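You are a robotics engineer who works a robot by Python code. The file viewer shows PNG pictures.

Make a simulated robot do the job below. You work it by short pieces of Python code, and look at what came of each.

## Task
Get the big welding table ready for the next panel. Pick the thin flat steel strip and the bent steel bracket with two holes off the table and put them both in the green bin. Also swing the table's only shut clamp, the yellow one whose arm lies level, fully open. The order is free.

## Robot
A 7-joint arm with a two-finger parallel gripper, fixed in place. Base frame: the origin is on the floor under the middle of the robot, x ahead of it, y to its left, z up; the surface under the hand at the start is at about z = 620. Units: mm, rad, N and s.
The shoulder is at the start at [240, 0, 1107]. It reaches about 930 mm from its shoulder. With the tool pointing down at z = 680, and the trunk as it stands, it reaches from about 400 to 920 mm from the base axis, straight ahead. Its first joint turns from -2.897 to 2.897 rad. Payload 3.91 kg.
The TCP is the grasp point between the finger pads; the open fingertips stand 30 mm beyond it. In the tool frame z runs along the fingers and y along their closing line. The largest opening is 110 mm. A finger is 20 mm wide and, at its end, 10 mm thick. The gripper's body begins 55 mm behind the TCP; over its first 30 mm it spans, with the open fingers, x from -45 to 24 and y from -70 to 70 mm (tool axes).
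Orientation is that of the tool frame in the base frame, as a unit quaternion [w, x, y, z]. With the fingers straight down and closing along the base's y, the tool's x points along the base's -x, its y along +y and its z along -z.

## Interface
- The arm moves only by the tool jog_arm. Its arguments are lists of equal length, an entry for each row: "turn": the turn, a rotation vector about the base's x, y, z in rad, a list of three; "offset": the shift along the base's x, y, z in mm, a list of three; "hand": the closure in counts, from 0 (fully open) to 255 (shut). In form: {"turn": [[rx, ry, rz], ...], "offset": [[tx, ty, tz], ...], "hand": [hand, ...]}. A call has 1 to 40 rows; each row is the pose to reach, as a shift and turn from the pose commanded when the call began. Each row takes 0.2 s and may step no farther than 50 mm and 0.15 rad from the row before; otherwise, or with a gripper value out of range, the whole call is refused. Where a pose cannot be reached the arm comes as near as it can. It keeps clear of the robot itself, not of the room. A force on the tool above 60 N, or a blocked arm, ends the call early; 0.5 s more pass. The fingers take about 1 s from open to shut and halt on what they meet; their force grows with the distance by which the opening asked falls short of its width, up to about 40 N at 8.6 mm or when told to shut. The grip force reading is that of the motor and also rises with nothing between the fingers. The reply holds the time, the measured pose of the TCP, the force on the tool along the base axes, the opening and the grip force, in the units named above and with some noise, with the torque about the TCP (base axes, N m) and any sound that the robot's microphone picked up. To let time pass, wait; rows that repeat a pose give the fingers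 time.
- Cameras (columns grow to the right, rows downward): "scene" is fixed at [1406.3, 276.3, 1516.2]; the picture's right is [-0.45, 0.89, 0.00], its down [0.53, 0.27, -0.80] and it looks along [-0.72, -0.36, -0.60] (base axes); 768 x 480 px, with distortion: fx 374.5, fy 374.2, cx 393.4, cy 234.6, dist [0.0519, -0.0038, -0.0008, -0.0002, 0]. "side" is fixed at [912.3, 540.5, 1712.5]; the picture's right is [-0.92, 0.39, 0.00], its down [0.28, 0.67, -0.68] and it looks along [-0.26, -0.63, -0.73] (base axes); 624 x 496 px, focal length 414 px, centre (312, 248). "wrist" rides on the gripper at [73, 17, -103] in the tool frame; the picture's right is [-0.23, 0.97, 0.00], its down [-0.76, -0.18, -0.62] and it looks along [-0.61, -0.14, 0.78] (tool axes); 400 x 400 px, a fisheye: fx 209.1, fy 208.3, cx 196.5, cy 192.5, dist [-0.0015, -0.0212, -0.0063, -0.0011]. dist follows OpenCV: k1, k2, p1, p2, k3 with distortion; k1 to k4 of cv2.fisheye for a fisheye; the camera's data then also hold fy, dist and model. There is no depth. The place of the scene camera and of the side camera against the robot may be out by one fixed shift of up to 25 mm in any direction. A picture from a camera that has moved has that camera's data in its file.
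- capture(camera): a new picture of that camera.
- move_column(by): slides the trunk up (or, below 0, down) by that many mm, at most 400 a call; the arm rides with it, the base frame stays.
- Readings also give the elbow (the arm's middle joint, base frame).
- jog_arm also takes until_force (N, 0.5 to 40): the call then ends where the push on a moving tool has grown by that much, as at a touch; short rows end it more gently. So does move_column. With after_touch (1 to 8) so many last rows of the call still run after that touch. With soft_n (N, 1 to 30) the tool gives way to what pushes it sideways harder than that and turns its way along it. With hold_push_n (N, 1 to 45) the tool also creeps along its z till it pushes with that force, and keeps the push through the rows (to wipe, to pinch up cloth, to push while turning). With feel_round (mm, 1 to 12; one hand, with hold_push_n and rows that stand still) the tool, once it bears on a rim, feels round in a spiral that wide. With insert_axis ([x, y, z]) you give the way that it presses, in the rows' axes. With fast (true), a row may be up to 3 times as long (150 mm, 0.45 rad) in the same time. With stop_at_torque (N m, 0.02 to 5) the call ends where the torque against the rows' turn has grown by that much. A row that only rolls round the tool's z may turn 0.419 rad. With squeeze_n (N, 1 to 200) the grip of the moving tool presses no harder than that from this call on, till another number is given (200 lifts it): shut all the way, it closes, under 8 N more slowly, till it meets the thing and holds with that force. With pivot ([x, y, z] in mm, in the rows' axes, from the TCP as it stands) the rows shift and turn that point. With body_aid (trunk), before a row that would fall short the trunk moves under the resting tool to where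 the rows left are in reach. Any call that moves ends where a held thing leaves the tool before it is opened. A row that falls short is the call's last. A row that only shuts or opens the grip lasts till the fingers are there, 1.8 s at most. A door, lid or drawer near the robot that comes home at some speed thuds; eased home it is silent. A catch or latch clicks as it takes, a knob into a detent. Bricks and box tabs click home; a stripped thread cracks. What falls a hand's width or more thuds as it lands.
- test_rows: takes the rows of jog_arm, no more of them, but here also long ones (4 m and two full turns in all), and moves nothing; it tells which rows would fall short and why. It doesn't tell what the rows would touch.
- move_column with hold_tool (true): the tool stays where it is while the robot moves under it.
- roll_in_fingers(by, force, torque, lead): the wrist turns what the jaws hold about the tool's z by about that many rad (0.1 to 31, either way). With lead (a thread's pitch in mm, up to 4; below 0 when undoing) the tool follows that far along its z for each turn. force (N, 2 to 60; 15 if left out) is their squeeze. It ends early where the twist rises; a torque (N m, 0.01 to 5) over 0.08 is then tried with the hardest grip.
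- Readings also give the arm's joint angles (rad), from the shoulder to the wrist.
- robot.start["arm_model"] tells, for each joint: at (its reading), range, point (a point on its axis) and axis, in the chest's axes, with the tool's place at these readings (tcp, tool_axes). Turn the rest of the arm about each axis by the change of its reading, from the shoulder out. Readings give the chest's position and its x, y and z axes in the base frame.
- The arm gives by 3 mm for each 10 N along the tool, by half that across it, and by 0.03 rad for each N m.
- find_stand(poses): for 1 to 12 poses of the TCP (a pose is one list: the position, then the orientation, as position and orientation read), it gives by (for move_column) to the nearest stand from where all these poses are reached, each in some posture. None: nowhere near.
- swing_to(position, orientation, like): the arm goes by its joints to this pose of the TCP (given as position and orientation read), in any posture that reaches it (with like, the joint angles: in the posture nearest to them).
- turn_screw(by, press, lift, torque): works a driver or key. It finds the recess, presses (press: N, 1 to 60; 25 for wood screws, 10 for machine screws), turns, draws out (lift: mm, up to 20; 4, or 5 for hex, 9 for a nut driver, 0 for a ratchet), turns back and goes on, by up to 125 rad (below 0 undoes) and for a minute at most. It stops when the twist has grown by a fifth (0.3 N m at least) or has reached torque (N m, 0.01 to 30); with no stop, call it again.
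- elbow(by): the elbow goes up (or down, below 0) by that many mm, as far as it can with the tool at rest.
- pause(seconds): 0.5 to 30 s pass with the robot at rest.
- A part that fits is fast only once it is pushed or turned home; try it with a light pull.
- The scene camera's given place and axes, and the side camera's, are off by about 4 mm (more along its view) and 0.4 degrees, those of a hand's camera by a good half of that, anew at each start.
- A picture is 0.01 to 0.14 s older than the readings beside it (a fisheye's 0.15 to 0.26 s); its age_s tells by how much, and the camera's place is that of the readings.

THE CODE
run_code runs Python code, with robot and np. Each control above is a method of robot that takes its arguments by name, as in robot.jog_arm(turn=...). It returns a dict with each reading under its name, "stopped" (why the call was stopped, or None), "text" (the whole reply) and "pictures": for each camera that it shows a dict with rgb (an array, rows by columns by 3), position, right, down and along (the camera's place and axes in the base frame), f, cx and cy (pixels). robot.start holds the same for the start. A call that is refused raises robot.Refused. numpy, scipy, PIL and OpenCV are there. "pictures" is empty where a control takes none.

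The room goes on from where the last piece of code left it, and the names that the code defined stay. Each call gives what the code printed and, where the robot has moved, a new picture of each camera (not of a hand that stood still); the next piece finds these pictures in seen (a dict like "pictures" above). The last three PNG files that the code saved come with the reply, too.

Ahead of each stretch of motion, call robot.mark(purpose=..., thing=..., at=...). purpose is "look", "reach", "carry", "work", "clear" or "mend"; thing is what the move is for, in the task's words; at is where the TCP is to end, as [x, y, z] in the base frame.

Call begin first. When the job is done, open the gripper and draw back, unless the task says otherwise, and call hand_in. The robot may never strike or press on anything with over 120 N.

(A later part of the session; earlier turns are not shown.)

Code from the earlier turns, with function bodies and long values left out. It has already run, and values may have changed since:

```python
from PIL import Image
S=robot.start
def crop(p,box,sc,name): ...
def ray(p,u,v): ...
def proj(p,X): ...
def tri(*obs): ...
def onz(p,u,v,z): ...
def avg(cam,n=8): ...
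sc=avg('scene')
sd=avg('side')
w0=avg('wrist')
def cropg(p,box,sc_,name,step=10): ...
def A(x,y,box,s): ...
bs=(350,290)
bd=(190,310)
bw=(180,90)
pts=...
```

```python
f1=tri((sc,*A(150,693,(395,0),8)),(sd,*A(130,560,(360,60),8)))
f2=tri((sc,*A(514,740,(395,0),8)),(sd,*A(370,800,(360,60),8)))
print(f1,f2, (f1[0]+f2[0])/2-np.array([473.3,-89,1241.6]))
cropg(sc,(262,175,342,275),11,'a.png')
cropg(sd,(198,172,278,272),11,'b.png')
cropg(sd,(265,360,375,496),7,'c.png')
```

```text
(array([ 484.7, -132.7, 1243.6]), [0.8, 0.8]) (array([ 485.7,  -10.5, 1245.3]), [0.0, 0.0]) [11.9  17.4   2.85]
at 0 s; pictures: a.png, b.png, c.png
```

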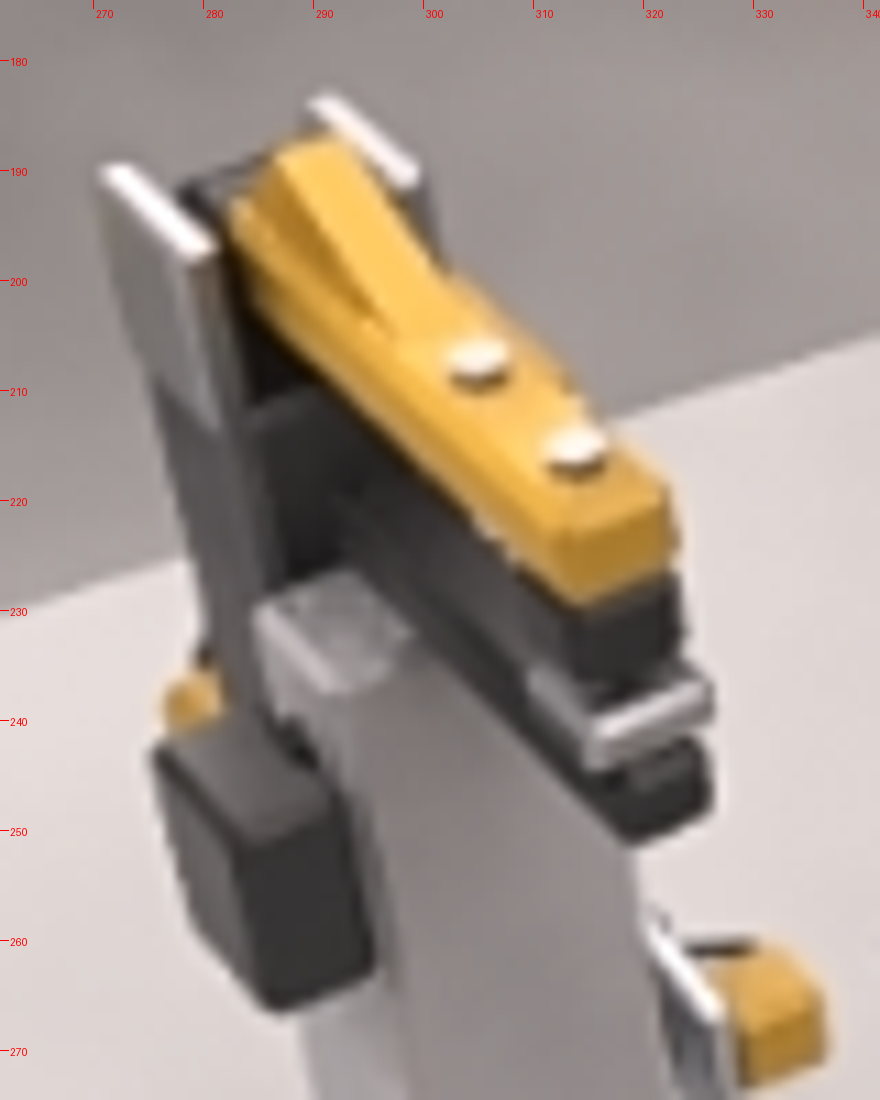

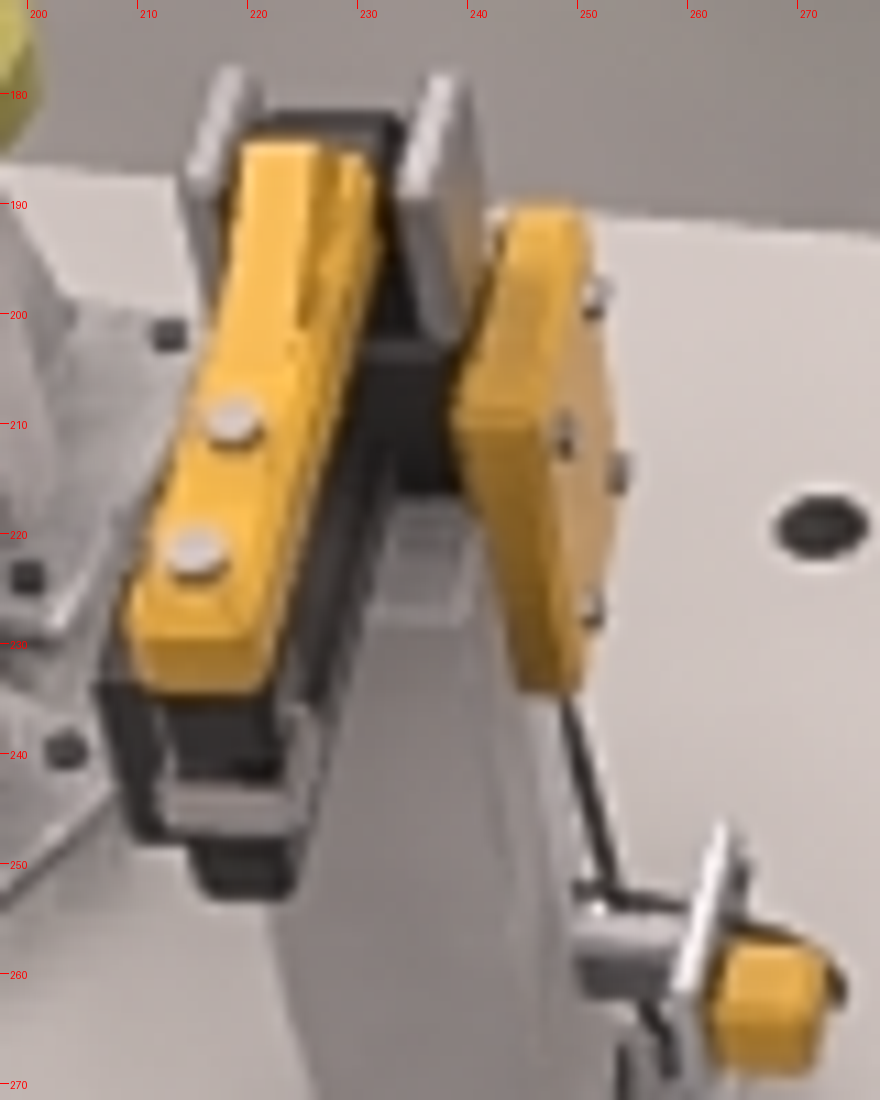

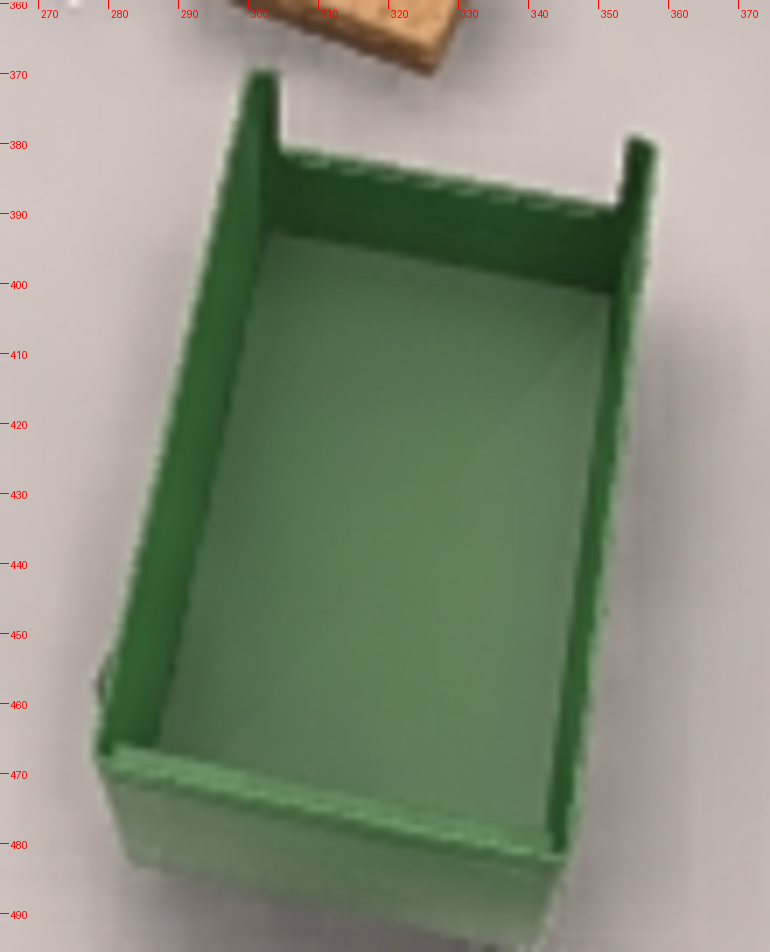

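```python
SH=np.array([14.,16.5,3.5])
b1=(262,175);b2=(198,172)
cl={
'bolt1':((479,355),(233,418)),
'bolt2':((576,445),(196,549)),
'tipTopL':((570,522),(143,640)),
'tipTopR':((668,487),(252,640)),
'tipBotL':((578,606),(152,692)),
'tipBotR':((676,568),(262,692)),
'cheekL_back':((113,168),(236,70)),
'cheekL_front':((203,249),(200,183)),
'cheekR_back':((320,97),(446,76)),
'cheekR_front':((408,178),(412,189)),
'ribL':((278,157),(243,143)),
'ribR':((338,135),(320,143)),
'hubL_back':((180,183),(255,115)),
'padL':((592,738),(163,790)),
'padR':((706,685),(290,790)),
'lowL':((632,845),(205,898)),
'lowR':((712,812),(292,898)),
}
CL={}
for k,(a,b) in cl.items():
    X,e=tri((sc,*A(*a,b1,11)),(sd,*A(*b,b2,11)));CL[k]=X-SH;print(k,X-SH,e)
cropg(sc,(430,290,555,420),7,'a.png')
cropg(sd,(0,0,130,240),4.5,'b.png')
cropg(sc,(0,190,130,390),5,'c.png')
```

```text
bolt1 [ 815.9 -265.5 1036.3] [0.6, 0.6]
bolt2 [ 833.5 -227.5 1035.4] [0.3, 0.3]
tipTopL [ 849.7 -216.6 1026.9] [2.6, 2.6]
tipTopR [ 828.  -208.3 1025.6] [2.0, 2.0]
tipBotL [ 850.4 -218.5 1007.2] [0.8, 0.8]
tipBotR [ 828.2 -210.  1006. ] [0.4, 0.4]
cheekL_back [ 784.  -394.9 1032. ] [0.7, 0.7]
cheekL_front [ 802.5 -353.5 1032.4] [0.3, 0.3]
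cheekR_back [ 737.9 -371.9 1033.4] [1.1, 1.1]
cheekR_front [ 757.1 -331.8 1032.9] [0.0, 0.0]
ribL [ 793.2 -334.6 1055.7] [0.2, 0.2]
ribR [ 776.3 -331.8 1053.1] [0.7, 0.7]
hubL_back [ 784.2 -374.5 1033.3] [0.9, 0.9]
padL [ 853.3 -218.5  975.7] [0.5, 0.5]
padR [ 827.2 -207.5  975.9] [0.4, 0.4]
lowL [ 850.4 -214.   944.8] [0.5, 0.5]
lowR [ 832.2 -206.2  944.2] [0.0, 0.0]
at 0 s; pictures: a.png, b.png, c.png
```

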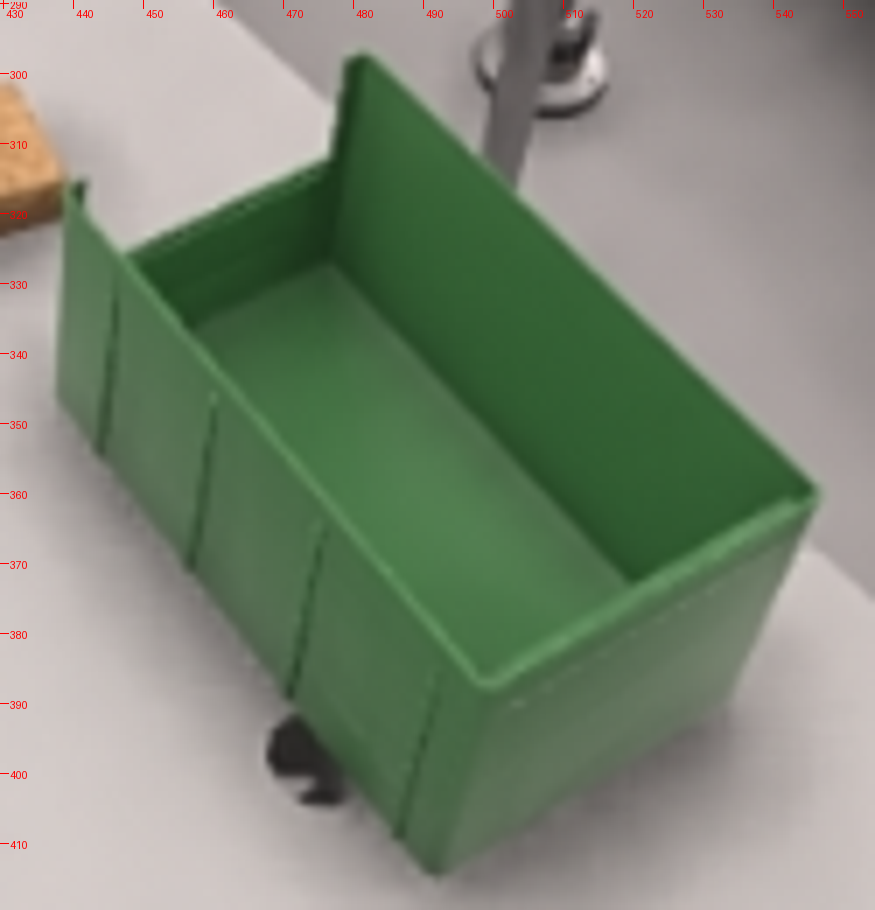

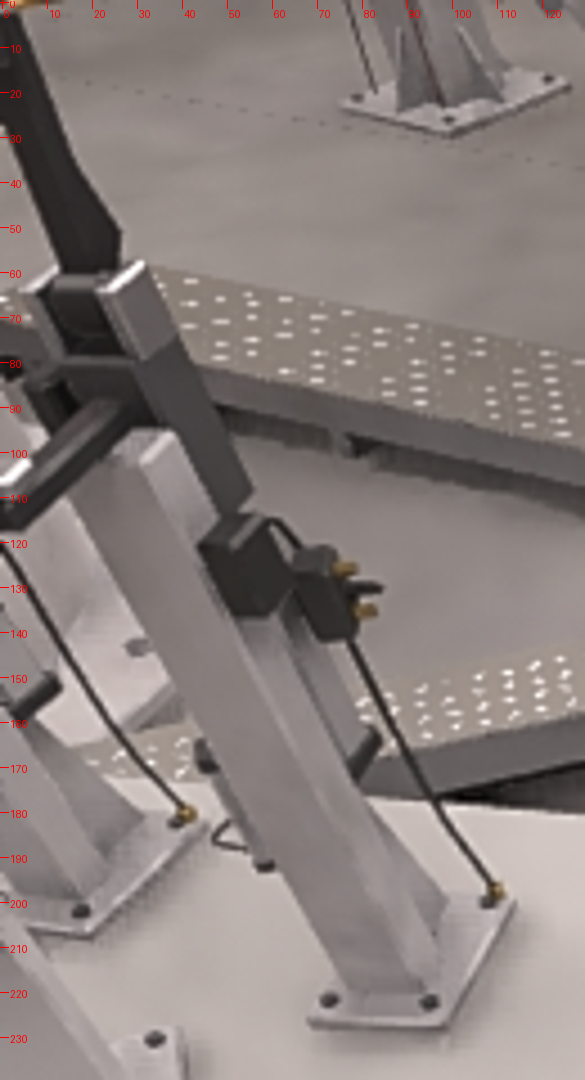

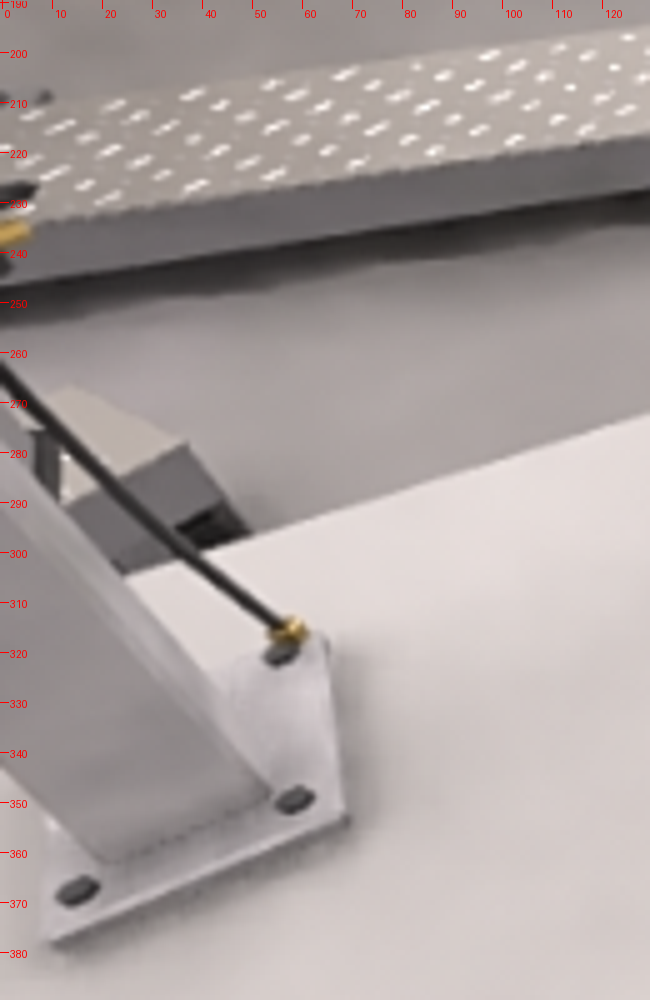

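```python
b3=(430,290);b4=(265,360)
bn={'frontL':((68,185),(252,72)),'frontR':((366,53),(655,146)),'backR':((820,492),(567,860)),'backL':((485,688),(96,764)),'floor_frontR':((332,262),(610,294)),'bot_backL':((438,878),(130,864)),'lipR':((331,158),(620,208))}
BN={}
for k,(a,b) in bn.items():
    X,e=tri((sc,*A(*a,b3,7)),(sd,*A(*b,b4,7)));BN[k]=X-SH;print(k,X-SH,e)
print('pad near',tri((sc,428,480),(sd,70,485))[0]-SH, tri((sc,428,480),(sd,70,485))[1])
print('plate near',tri((sc,356.5,472),(sd,63,437.5)))
print('pad far',tri((sc,214,213),(sd,183.5,176))[0]-SH)
print('pin',tri((sc,136.5,147),(sd,153.5,104)))
# cheek bottom front on scene
u=np.array([np.cos(np.radians(65.3)),np.sin(np.radians(65.3)),0]);n=np.array([u[1],-u[0],0]);Z=np.array([0,0,1.])
C0=np.array([770.4,-363.3,0])
def onpl(p,uv,off,sh=SH):
    o,d=ray(p,*uv);o=o-sh;t=((C0+n*off-o)@n)/(d@n);X=o+d*t;return np.array([(X-C0)@u,X[2]]).round(1)
for k,v in CL.items(): print(k,np.array([(v-C0)@u,(v-C0)@n,v[2]]).round(1))
for nm,a in {'ck_tb':(100,175),'ck_tf':(190,258),'ck_bf':(212,432),'ck_bb':(125,350)}.items(): print(nm,onpl(sc,A(*a,b1,11),30))
for nm,a in {'arm_bb':(255,305),'arm_bt':(228,208),'tipb':(570,600),'padb':(528,672),'padf':(590,738),'padfb':(594,768),'darkb':(470,540)}.items(): print(nm,onpl(sc,A(*a,b1,11),14))
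```

```text
frontL [737.8  64.6 745. ] [0.2, 0.2]
frontR [617.3 144.9 743.3] [0.8, 0.8]
backR [743.9 335.9 741.8] [1.5, 1.5]
backL [864.5 254.7 737.6] [0.4, 0.4]
floor_frontR [627.6 148.  630.5] [2.1, 2.1]
bot_backL [860.4 256.  618.9] [1.2, 1.2]
lipR [623.6 139.5 685.9] [1.5, 1.5]
pad near [1188.3  208.4  963.4] [2.5, 2.5]
plate near (array([1225.4,  127.4,  936. ]), [0.0, 0.0])
pad far [ 867.1 -528.6  969.7]
pin (array([ 903.6, -679.1, 1125.3]), [4.2, 4.2])
bolt1 [1.0790e+02 5.0000e-01 1.0363e+03]
bolt2 [1.4970e+02 6.0000e-01 1.0354e+03]
tipTopL [ 166.4   10.7 1026.9]
tipTopR [ 164.9  -12.4 1025.6]
tipBotL [ 165.    12.2 1007.2]
tipBotR [ 163.4  -11.5 1006. ]
cheekL_back [ -23.    25.6 1032. ]
cheekL_front [  22.3   25.1 1032.4]
cheekR_back [ -21.4  -25.9 1033.4]
cheekR_front [  23.1  -25.2 1032.9]
ribL [  35.6    8.7 1055.7]
ribR [  31.1   -7.8 1053.1]
hubL_back [  -4.4   17.2 1033.3]
padL [166.2  14.8 975.7]
padR [165.3 -13.5 975.9]
lowL [169.1  10.3 944.8]
lowR [168.6  -9.5 944.2]
ck_tb [ -20.3 1033.6]
ck_tf [  27.4 1033.9]
ck_bf [ 17.  982.2]
ck_bb [-31.1 980.8]
arm_bb [  17.1 1010.6]
arm_bt [  12.7 1034.3]
tipb [ 164.7 1010.1]
padb [136.9 975.2]
padf [163.8 973.3]
padfb [163.4 964.9]
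darkb [117.7 999.7]
at 0 s; pictures: none, as the robot has not moved
```

```python
from scipy.spatial.transform import Rotation as Rot, Slerp
bb=[onz(sd,*A(*a,(0,0),4.5),638) for a in [(330,1000),(430,1002),(489,901)]]
print(bb)
uu=(bb[1]-bb[2]);uu/=np.linalg.norm(uu);nn=np.array([uu[1],-uu[0],0]);cc=(bb[0]+bb[1])/2
print(uu,(bb[0]-bb[1])/np.linalg.norm(bb[0]-bb[1]))
for nm,a in {'hub':(85,285),'arm1':(72,240),'arm2':(5,50),'top':(5,3),'lowtip':(8,472),'lowroot':(105,402)}.items():
    o,d=ray(sd,*A(*a,(0,0),4.5));t=((cc-o)@nn)/(d@nn);X=o+d*t;print(nm,((X-cc)@uu).round(),X[2].round())
def q2R(q): return Rot.from_quat([q[1],q[2],q[3],q[0]])
def R2q(R):
    q=R.as_quat();return [float(q[3]),float(q[0]),float(q[1]),float(q[2])]
Rdown=q2R([0,0,1,0])
def Ryaw(deg): return Rot.from_rotvec([0,0,np.radians(deg)])*Rdown
AM=S['arm_model']
def fk(q,chest=(140.2,0.8,1106.2)):
    T=np.eye(4);pts=[]
    for i in range(7):
        a=np.array(AM['axis'][i]);a=a/np.linalg.norm(a);p=np.array(AM['point'][i])
        pts.append(T[:3,:3]@p+T[:3,3]+chest)
        R=Rot.from_rotvec(a*(q[i]-AM['at'][i])).as_matrix();M=np.eye(4);M[:3,:3]=R;M[:3,3]=p-R@p;T=T@M
    return T[:3,:3]@np.array(AM['tcp'])+T[:3,3]+chest, T[:3,:3]@np.array(AM['tool_axes']).T, np.array(pts)
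H=np.array([770.4,-363.3,1009.])
def Rcl(alpha): return Rot.from_rotvec(n*np.radians(alpha-90))*Ryaw(65.3)
print(Rcl(0).as_matrix().round(2), np.cross(u,Z),n)
cur=dict(p=np.array(S['position']),R=q2R(S['orientation']),h=0)
def rows(poses,hands):
    return dict(turn=[(R*cur['R'].inv()).as_rotvec().tolist() for p,R in poses],offset=[(np.array(p)-cur['p']).tolist() for p,R in poses],hand=[int(round(h)) for h in hands])
for al in (0,15,30,45):
    G=H+u*148+Z*10
    ps=[(G+60*(np.cos(np.radians(al))*u+np.sin(np.radians(al))*Z),Rcl(al))]
    for th in range(0,136,15):
        ps.append((H+Rot.from_rotvec(n*np.radians(th)).apply(G-H),Rcl(al+th)))
    print(al,robot.test_rows(**rows(ps,[0]*len(ps)))['text'])
```

```text
[array([1307. , -863.5,  638. ]), array([1229.6, -828.5,  638. ]), array([1174.1, -946.9,  638. ])]
[0.42443388 0.90545894 0.        ] [ 0.91117107 -0.41202826  0.        ]
hub -81.0 1200.0
arm1 -90.0 1225.0
arm2 -114.0 1328.0
top -134.0 1348.0
lowtip 63.0 1145.0
lowroot -46.0 1138.0
[[-0.   -0.91 -0.42]
 [-0.    0.42 -0.91]
 [ 1.    0.   -0.  ]] [ 0.90850818 -0.41786707  0.        ] [ 0.90850818 -0.41786707  0.        ]
0 would fall short: row 10, 11 (row 10: joint 6 at its end (1 is at the shoulder); short by 6.0 mm and 0.035 rad; no clear posture reaches the last pose from here; it does with the tool turned by [-0.157, -0.332, -0.367] rad about the base axes; with body_aid the robot looks for a place from which the rows are in reach)
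15 would fall short: row 10, 11 (row 10: joint 3, 6 at its end (1 is at the shoulder); short by 23.0 mm and 0.157 rad; no clear posture reaches the last pose from here; it does with the tool turned by [-0.105, -0.244, -0.454] rad about the base axes; with body_aid the robot looks for a place from which the rows are in reach)
30 would fall short: row 9, 10, 11 (row 9: joint 3, 6 at its end (1 is at the shoulder); short by 5.0 mm and 0.035 rad; no clear posture reaches the last pose from here; it does with the tool turned by [-0.052, -0.122, -0.506] rad about the base axes; with body_aid the robot looks for a place from which the rows are in reach)
45 would fall short: row 9, 10, 11 (row 9: joint 3, 6 at its end (1 is at the shoulder); short by 26.0 mm and 0.175 rad; no clear posture reaches the last pose from here; it does with the tool turned by [0.0, 0.0, -0.524] rad about the base axes; with body_aid the robot looks for a place from which the rows are in reach)
at 0 s; pictures: scene, wrist, side
```

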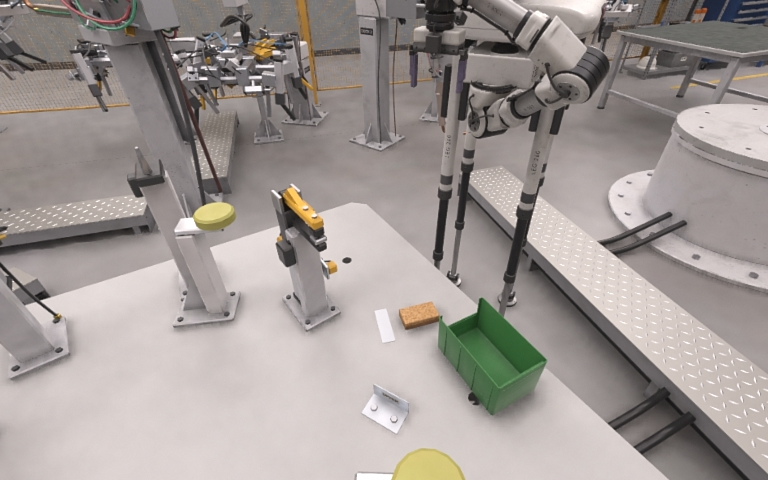

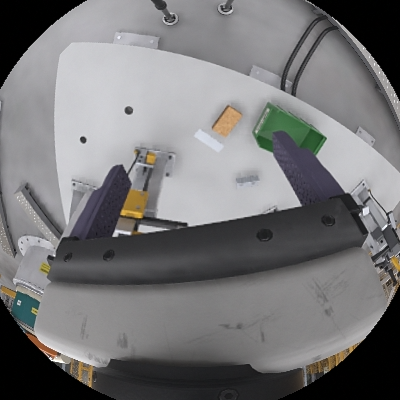

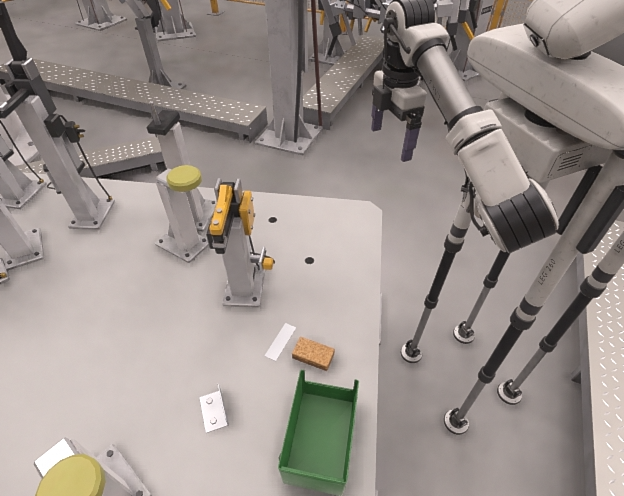

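```python
from math import comb
def cnt(w): return (110-w)/110*255
def bez(ctrl,s):
    N=len(ctrl)-1;return sum(comb(N,i)*(1-s)**(N-i)*s**i*np.array(c,float) for i,c in enumerate(ctrl))
def sstep(x,a=0,b=1):
    x=np.clip((x-a)/(b-a),0,1);return x
def plan(ctrl,R1,h1=None,vmax=42,wmax=0.13,rwin=(0,1),hwin=(0,1),ramp=3):
    ctrl=[cur['p']]+[np.array(c,float) for c in ctrl]
    h1=cur['h'] if h1 is None else h1
    ss=np.linspace(0,1,400);P=np.array([bez(ctrl,s) for s in ss])
    L=np.r_[0,np.cumsum(np.linalg.norm(np.diff(P,axis=0),axis=1))];f=L/L[-1] if L[-1]>1e-6 else ss
    rv=(R1*cur['R'].inv()).as_rotvec();rf=sstep(f,*rwin)
    cost=np.r_[0,np.cumsum(np.maximum(np.diff(L)/vmax,np.diff(rf)*np.linalg.norm(rv)/wmax)+1e-9)]
    N=1
    while True:
        w=np.array([min(1,(i+1)/(ramp+.5),(N-i)/(ramp+.5)) for i in range(N)])
        if w.sum()>=cost[-1]:break
        N+=1
    c=np.cumsum(w)/w.sum()*cost[-1];s=np.interp(c,cost,ss);ff=np.interp(s,ss,f)
    poses=[(bez(ctrl,a),Rot.from_rotvec(rv*sstep(b,*rwin))*cur['R']) for a,b in zip(s,ff)]
    return poses,[cur['h']+(h1-cur['h'])*sstep(b,*hwin) for b in ff]
def run(poses,hands,show=True,**kw):
    global last
    r=robot.jog_arm(**rows(poses,hands),**kw);last=r
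    if r['stopped'] or 'soft_n' in kw or 'hold_push_n' in kw:
        cur['p']=np.array(r['position']);cur['R']=q2R(r['orientation'])
    else:
        cur['p']=np.array(poses[-1][0],float);cur['R']=poses[-1][1]
    cur['h']=hands[-1]
    if show: print(r['text'],'\nstopped:',r['stopped'],'aim',np.round(poses[-1][0],1),'rot err',(q2R(r['orientation'])*poses[-1][1].inv()).as_rotvec().round(3))
    return r
AL=8
bdir=np.cos(np.radians(AL))*u+np.sin(np.radians(AL))*Z
G=H+u*150+Z*10
pre=G+75*bdir
ps,hs=plan([G+170*u+90*Z-60*n,pre],Rcl(AL),cnt(62),rwin=(0,.9))
print(len(ps),robot.test_rows(**rows(ps,hs))['text'])
robot.mark(purpose='reach',thing='the yellow clamp arm',at=G.round(1).tolist())
r=run(ps,hs)
```

```text
18 every row is in reach
t: 4.1
position: [863.3, -159.1, 1029.4]
orientation: [-0.552, -0.408, 0.636, -0.354]
wrist_force: [-0.1, -0.2, -0.8]
torque: [-0.05, -0.01, -0.01]
gripper_width: 62.8
grip_force: 0.0
joint angles: [-0.305, 1.419, 1.286, 0.564, 0.461, 1.772, 1.578]
elbow: [591.7, 75.7, 1061.2]
joints allow a turn about the tool's z of: [1.396, -4.887]
trunk travel left (down, up): [-622.0, 61.0]
chest position: [140.2, 0.8, 1106.4]
chest axes: [[1.0, -0.0001, 0.0001], [0.0001, 1.0, -0.0002], [-0.0001, 0.0002, 1.0]] 
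stopped: None aim [ 864.1 -159.5 1029.4] rot err [ 0.002 -0.001  0.001]
at 4 s; pictures: scene, wrist, side
```

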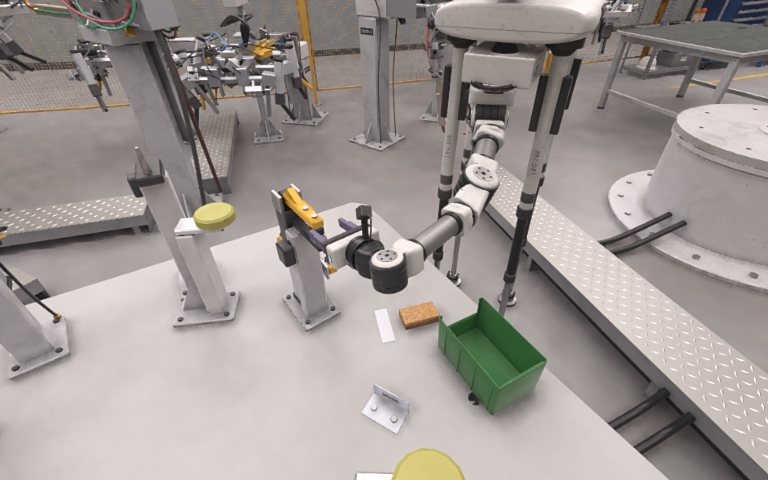

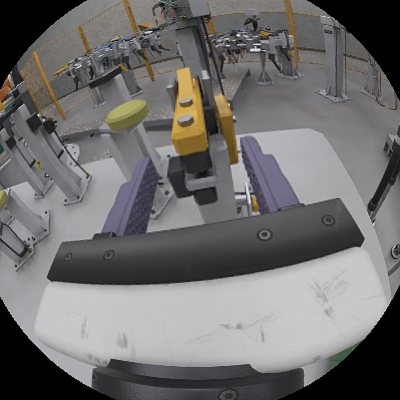

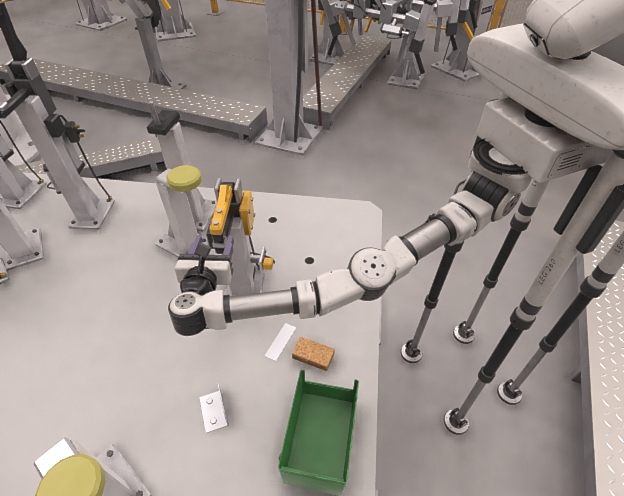

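```python
from PIL import ImageDraw
w1=avg('wrist',6)
def over(p,box,s,name,pts,sh=np.zeros(3)):
    cropg(p,box,s,name);im=Image.open(name);d=ImageDraw.Draw(im)
    for X in pts:
        a,b=proj(p,np.array(X)+sh)[0];x=(a-box[0]+.5)*s;y=(b-box[1]+.5)*s
        d.ellipse([x-3,y-3,x+3,y+3],outline=(255,0,0),fill=(0,255,255))
    im.save(name)
over(w1,(140,55,260,215),7,'a.png',list(CL.values()))
print({k:v for k,v in w1.items() if k!='rgb'})
```

```text
{'position': array([ 885.2,  -70.1, 1116.6]), 'right': array([-0.8709,  0.4366, -0.2256]), 'down': array([ 0.4648,  0.5828, -0.6665]), 'along': array([-0.1596, -0.6853, -0.7105]), 'f': 209.1, 'cx': 196.5, 'cy': 192.5, 'fy': 208.3, 'dist': array([-0.0015, -0.0212, -0.0063, -0.0011]), 'model': 'fisheye', 'age_s': 0.235}
at 4 s; pictures: a.png
```

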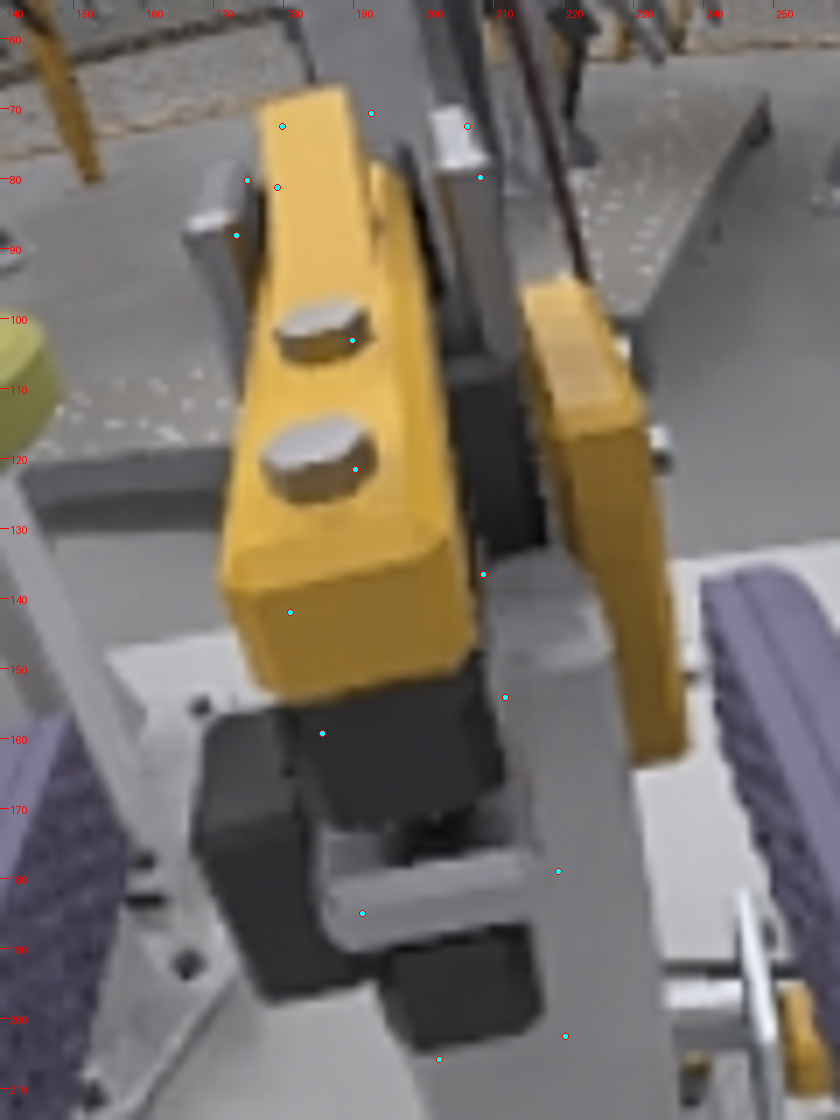

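```python
from scipy.optimize import least_squares
bw1=(140,55)
ob={'bolt1':(322,316),'bolt2':(318,442),'cheekL_front':(207,221),'cheekR_front':(465,161),'cheekR_back':(448,108),'cheekL_back':(228,162),'lowL':(412,1052),'lowR':(542,1024),'padL':(325,880),'padR':(530,850)}
def res(d): return np.concatenate([proj(w1,CL[k]+d)[0]-np.array(A(*v,bw1,7)) for k,v in ob.items()]+[d*0.3])
o=least_squares(res,np.zeros(3));print(o.x,o.x@u,o.x@n,o.fun.round(1))
# yellow arm's sides
for nm,a,z in [('L',(220,580),1028),('R',(463,530),1028),('Lb',(262,300),1028),('Rb',(430,300),1028)]:
    X=onz(w1,*A(*a,bw1,7),z);print(nm,(X-C0)@u,(X-C0)@n)
```

```text
[ 3.07417834 -1.29802002  4.99978181] 0.10533610297843082 3.3353159910027097 [ 0.   0.   0.2 -0.1  0.9 -0.5 -0.8 -0.3 -0.   0.2 -0.1  0.4 -0.1 -1.3
 -0.4 -0.5  0.7  2.  -0.1  0.1  0.9 -0.4  1.5]
L 156.63199645097063 19.866244934136965
R 157.63627806392967 -10.97514638405544
Lb 54.857471602180475 19.236886687194524
Rb 75.48694068167917 -11.054943985414305
at 4 s; pictures: none, as the robot has not moved
```

```python
H=np.array([770.4,-363.3,1013.5])+3.6*n
G=H+u*150+Z*10
ps,hs=plan([G+40*bdir,G],Rcl(AL),cnt(56),vmax=25,ramp=1)
ps+= [ps[-1]]; hs+=[255]
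r=run(ps,hs)
```

```text
t: 6.0
position: [837.6, -229.5, 1024.7]
orientation: [-0.552, -0.406, 0.637, -0.352]
wrist_force: [6.2, -2.8, 1.1]
torque: [-0.01, 0.0, -0.03]
gripper_width: 28.2
grip_force: 39.6
joint angles: [-0.339, 1.379, 1.323, 0.836, 0.452, 1.548, 1.517]
elbow: [585.8, 84.3, 1044.7]
joints allow a turn about the tool's z of: [1.571, -4.887]
trunk travel left (down, up): [-622.0, 61.0]
chest position: [140.5, 0.5, 1106.1]
chest axes: [[1.0, 0.0, -0.0004], [0.0, 1.0, 0.0002], [0.0004, -0.0002, 1.0]] 
stopped: None aim [ 836.4 -228.5 1023.5] rot err [ 0.003 -0.001 -0.005]
at 6 s; pictures: scene, wrist, side
```

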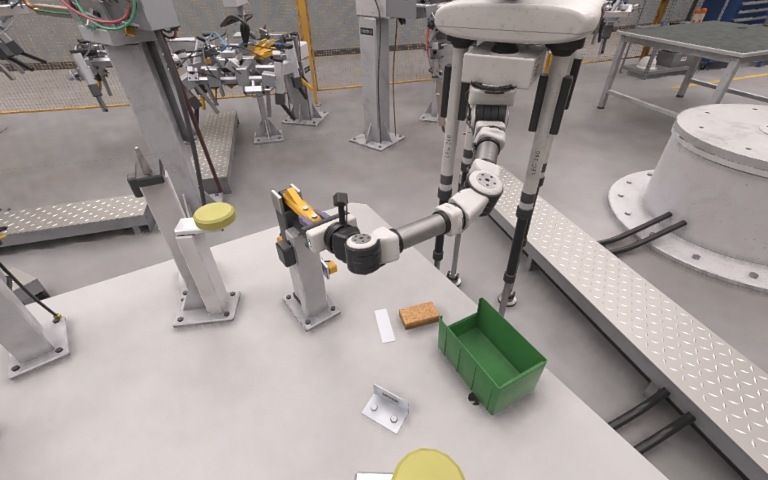

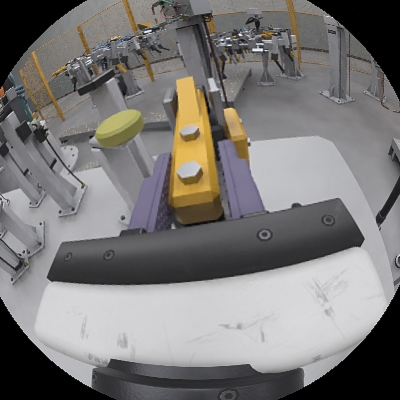

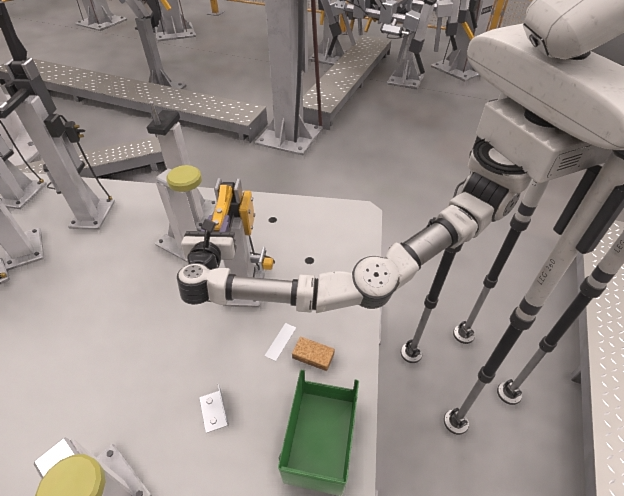

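```python
H=H+1.2*n;G=G+1.2*n
def arc(th): return (H+Rot.from_rotvec(n*np.radians(th)).apply(G-H),Rcl(AL+th))
def rep(r):
    p=np.array(r['position']);F=np.array(r['wrist_force']);d=p-H;rad=d-(d@n)*n;R_=np.linalg.norm(rad);rad/=R_;tan=np.cross(n,rad)
    print('angle',np.degrees(np.arctan2(d[2],d@u)-np.arctan2((G-H)[2],(G-H)@u)).round(1),'r',R_.round(1),'F rad,tan,n',np.round([F@rad,F@tan,F@n],1),'Tn',np.round(np.array(r['torque'])@n,2))
robot.mark(purpose='work',thing='the yellow clamp arm, swung fully open',at=arc(105)[0].round(1).tolist())
ths=[1,3,6,10,15,20,25,30,35,38,40]
r=run([arc(t) for t in ths],[255]*len(ths));rep(r)
```

```text
t: 8.0
position: [828.1, -250.2, 1093.8]
orientation: [-0.382, -0.481, 0.75, -0.245]
wrist_force: [-0.1, -0.3, 1.0]
torque: [-0.01, -0.02, -0.01]
gripper_width: 0.0
grip_force: 29.0
joint angles: [-0.325, 1.676, 1.429, 0.944, 0.648, 1.518, 1.312]
elbow: [590.5, 80.1, 1150.3]
joints allow a turn about the tool's z of: [1.745, -4.712]
trunk travel left (down, up): [-622.0, 61.0]
chest position: [139.8, 0.8, 1106.3]
chest axes: [[1.0, 0.0, 0.0004], [0.0, 1.0, -0.0001], [-0.0004, 0.0001, 1.0]]
stopped in row 8: the held thing left the tool; the commanded pose is now the measured one 
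stopped: stopped in row 8: the held thing left the tool; the commanded pose is now the measured one aim [ 820.1 -266.8 1117.6] rot err [-0.19   0.087  0.001]
angle 28.5 r 150.1 F rad,tan,n [0.3 1.  0. ] Tn -0.0
at 8 s; pictures: scene, wrist, side
```

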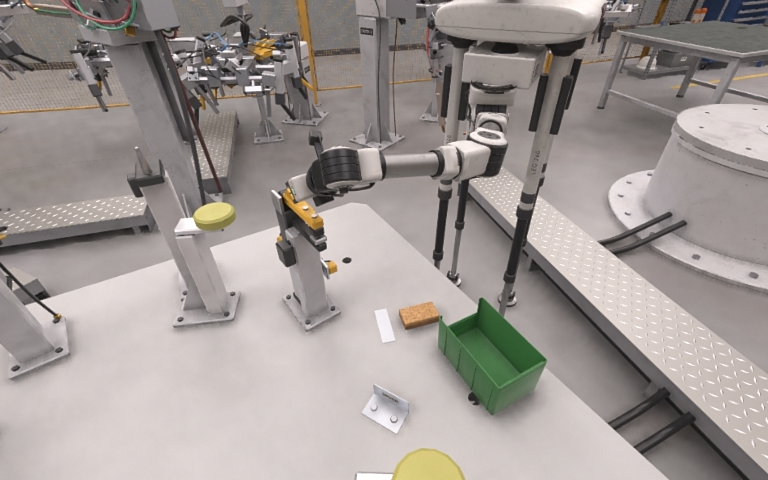

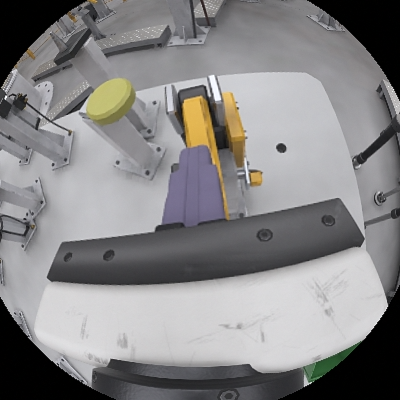

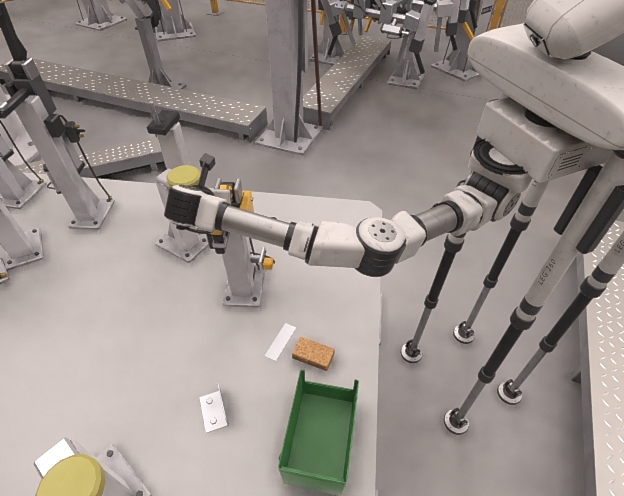

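```python
sc2=avg('scene',12);w2=avg('wrist',6)
def gam(p,g=0.5):
    q=dict(p);q['rgb']=(255*(p['rgb']/255.)**g).astype(np.uint8);return q
cropg(gam(sc),(262,175,342,275),9,'a1.png');cropg(gam(sc2),(262,175,342,275),9,'a2.png')
a=Image.open('a1.png');b=Image.open('a2.png');im=Image.new('RGB',(a.width*2,a.height));im.paste(a,(0,0));im.paste(b,(a.width,0));im.save('a.png')
cropg(gam(w2,.7),(150,60,280,200),7,'b.png')
cropg(gam(w0,.6),(105,180,200,245),11,'c.png')
```

```text
at 8 s; pictures: a.png, b.png, c.png
```

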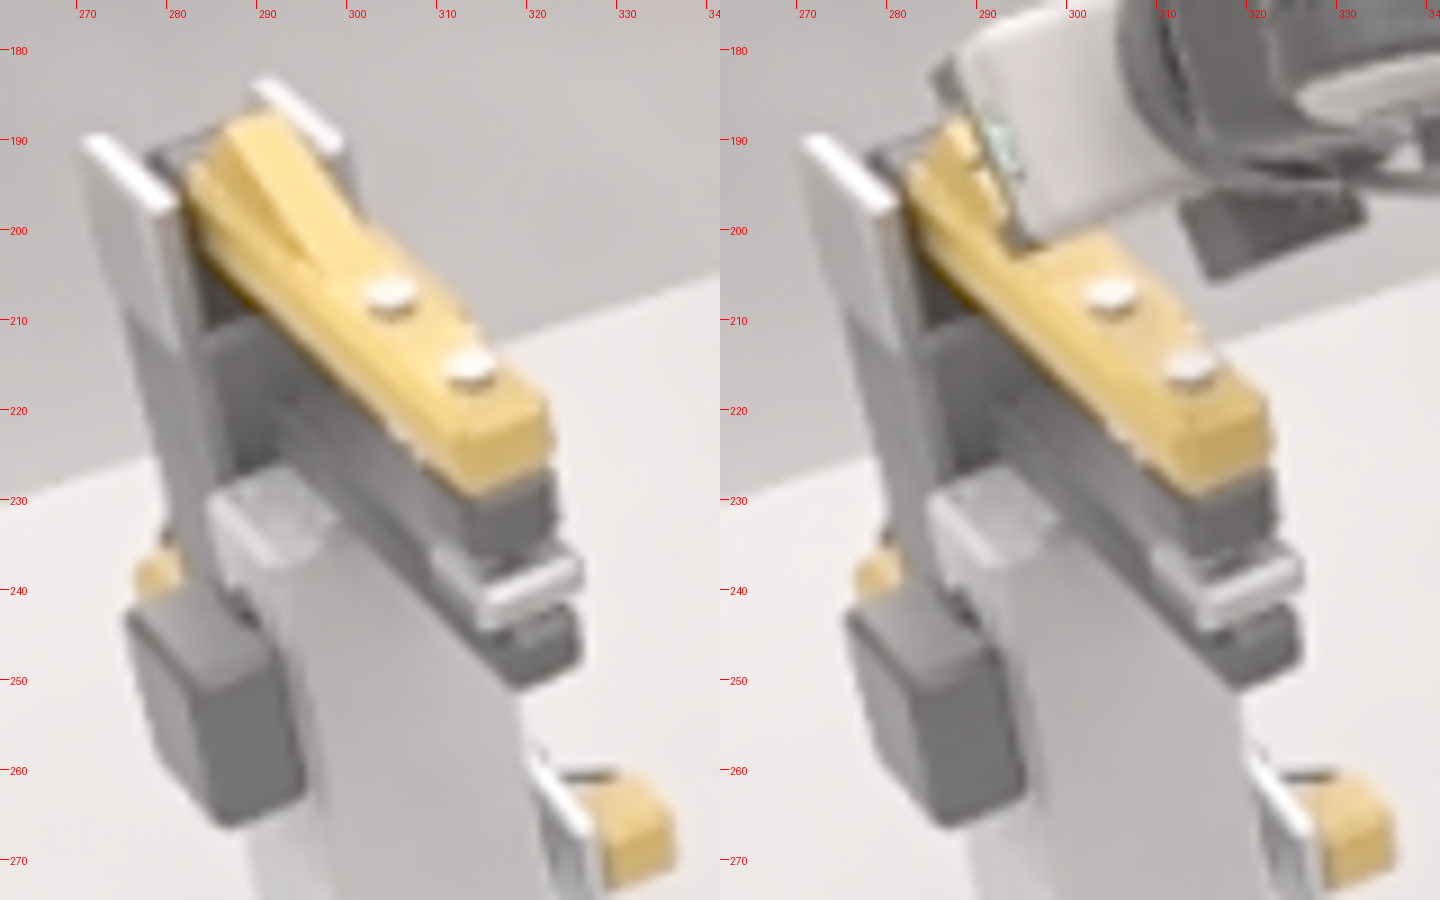

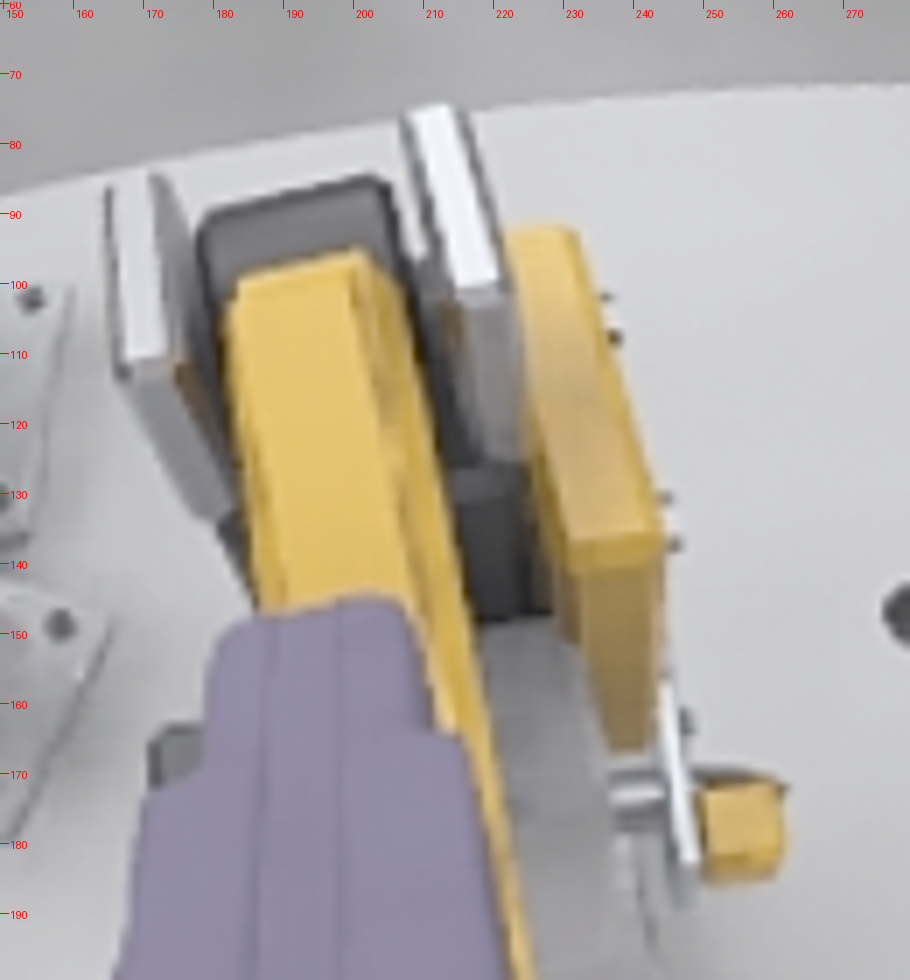

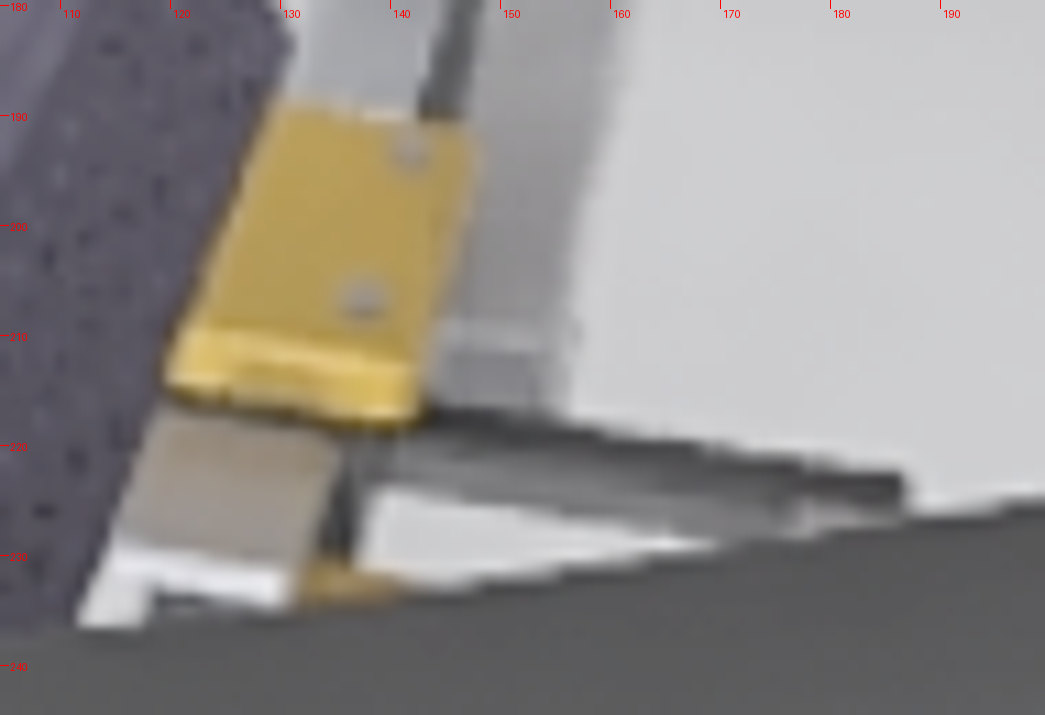

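```python
def boxpts(x,y,z,k=5): return np.array(np.meshgrid(np.linspace(*x,k),np.linspace(*y,k),np.linspace(*z,k))).reshape(3,-1).T
def toolpts(w):
    h=w/2
    return {'f':np.vstack([boxpts((-10,10),(s*h,s*(h+10)),(5,30)) for s in(1,-1)]+[boxpts((-12,12),(s*h,s*(h+15)),(-55,5)) for s in(1,-1)]),
     'b':np.vstack([boxpts((-45,24),(-70,70),(-110,-55),7),boxpts((-45,45),(-45,45),(-250,-110))]),'c':boxpts((55,95),(-3,37),(-125,-85))}
def dbox(P,lo,hi): return np.linalg.norm(np.maximum(0,np.maximum(np.array(lo)-P,P-np.array(hi))),axis=1).min()
Hxy=H*[1,1,0]
BX={'arm':((0,-15,1011),(167,15,1041)),'rib':((20,-10,1030),(85,10,1061)),'cheek':((-28,-32,800),(28,32,1040)),'low':((0,-15,940),(172,15,970)),'blk':((132,-16,965),(168,16,1011)),'plate':((-45,-62,880),(50,-30,1000)),'post':((-30,-40,620),(75,40,945))}
def clear(ps,hs):
    for (p,R),h in zip(ps,hs):
        T=toolpts(110-h/255*110);out={}
        for k,P in T.items():
            W=R.apply(P)+p-Hxy;Q=np.stack([W@u,W@n,W[:,2]],1);dd={b:dbox(Q,*v) for b,v in BX.items()};b=min(dd,key=dd.get);out[k]=(b,round(dd[b]))
        print(p.round(),out)
Rs=Rot.from_matrix(np.stack([u,np.cross(n,u),n],1));print(Rs.as_matrix().round(2))
G2=H+118*u+10*Z-3*n
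pre=G2-80*n
ps,hs=plan([cur['p']-60*n+15*Z,pre-40*n+30*Z,pre],Rs,cnt(52),hwin=(.2,.9))
clear(ps,hs)
def arc2(th): return (H+Rot.from_rotvec(n*np.radians(th)).apply(G2-H),Rot.from_rotvec(n*np.radians(th))*Rs)
pp=ps+[arc2(t) for t in range(0,136,15)]
print(len(ps),robot.test_rows(**rows(pp,[100]*len(pp)))['text'])
```

```text
[[ 0.42  0.    0.91]
 [ 0.91 -0.   -0.42]
 [ 0.    1.   -0.  ]]
[ 826. -249. 1094.] {'f': ('rib', 23), 'b': ('arm', 57), 'c': ('arm', 147)}
[ 822. -248. 1095.] {'f': ('rib', 23), 'b': ('arm', 54), 'c': ('arm', 146)}
[ 816. -245. 1096.] {'f': ('rib', 23), 'b': ('arm', 50), 'c': ('arm', 143)}
[ 810. -242. 1096.] {'f': ('rib', 24), 'b': ('arm', 45), 'c': ('arm', 140)}
[ 803. -239. 1096.] {'f': ('rib', 24), 'b': ('arm', 41), 'c': ('arm', 136)}
[ 796. -236. 1095.] {'f': ('rib', 25), 'b': ('arm', 37), 'c': ('arm', 132)}
[ 789. -234. 1094.] {'f': ('rib', 27), 'b': ('arm', 38), 'c': ('arm', 128)}
[ 782. -231. 1092.] {'f': ('rib', 29), 'b': ('arm', 38), 'c': ('arm', 125)}
[ 775. -229. 1089.] {'f': ('rib', 32), 'b': ('arm', 42), 'c': ('arm', 123)}
[ 769. -226. 1086.] {'f': ('arm', 34), 'b': ('arm', 48), 'c': ('arm', 122)}
[ 763. -224. 1082.] {'f': ('arm', 35), 'b': ('arm', 55), 'c': ('arm', 122)}
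[ 757. -222. 1078.] {'f': ('arm', 36), 'b': ('arm', 64), 'c': ('arm', 124)}
[ 752. -220. 1073.] {'f': ('arm', 35), 'b': ('arm', 74), 'c': ('arm', 128)}
[ 747. -219. 1067.] {'f': ('arm', 35), 'b': ('blk', 83), 'c': ('arm', 132)}
[ 743. -218. 1061.] {'f': ('arm', 37), 'b': ('blk', 93), 'c': ('arm', 137)}
[ 739. -217. 1054.] {'f': ('arm', 40), 'b': ('blk', 102), 'c': ('arm', 143)}
[ 738. -217. 1047.] {'f': ('arm', 43), 'b': ('plate', 107), 'c': ('arm', 148)}
[ 738. -218. 1040.] {'f': ('blk', 43), 'b': ('plate', 101), 'c': ('arm', 152)}
[ 741. -220. 1033.] {'f': ('blk', 42), 'b': ('plate', 94), 'c': ('arm', 154)}
[ 744. -221. 1028.] {'f': ('blk', 40), 'b': ('plate', 87), 'c': ('blk', 154)}
[ 747. -223. 1025.] {'f': ('blk', 38), 'b': ('plate', 82), 'c': ('blk', 153)}
[ 749. -223. 1024.] {'f': ('blk', 37), 'b': ('plate', 79), 'c': ('blk', 152)}
22 every row is in reach
at 8 s; pictures: scene, wrist, side
```

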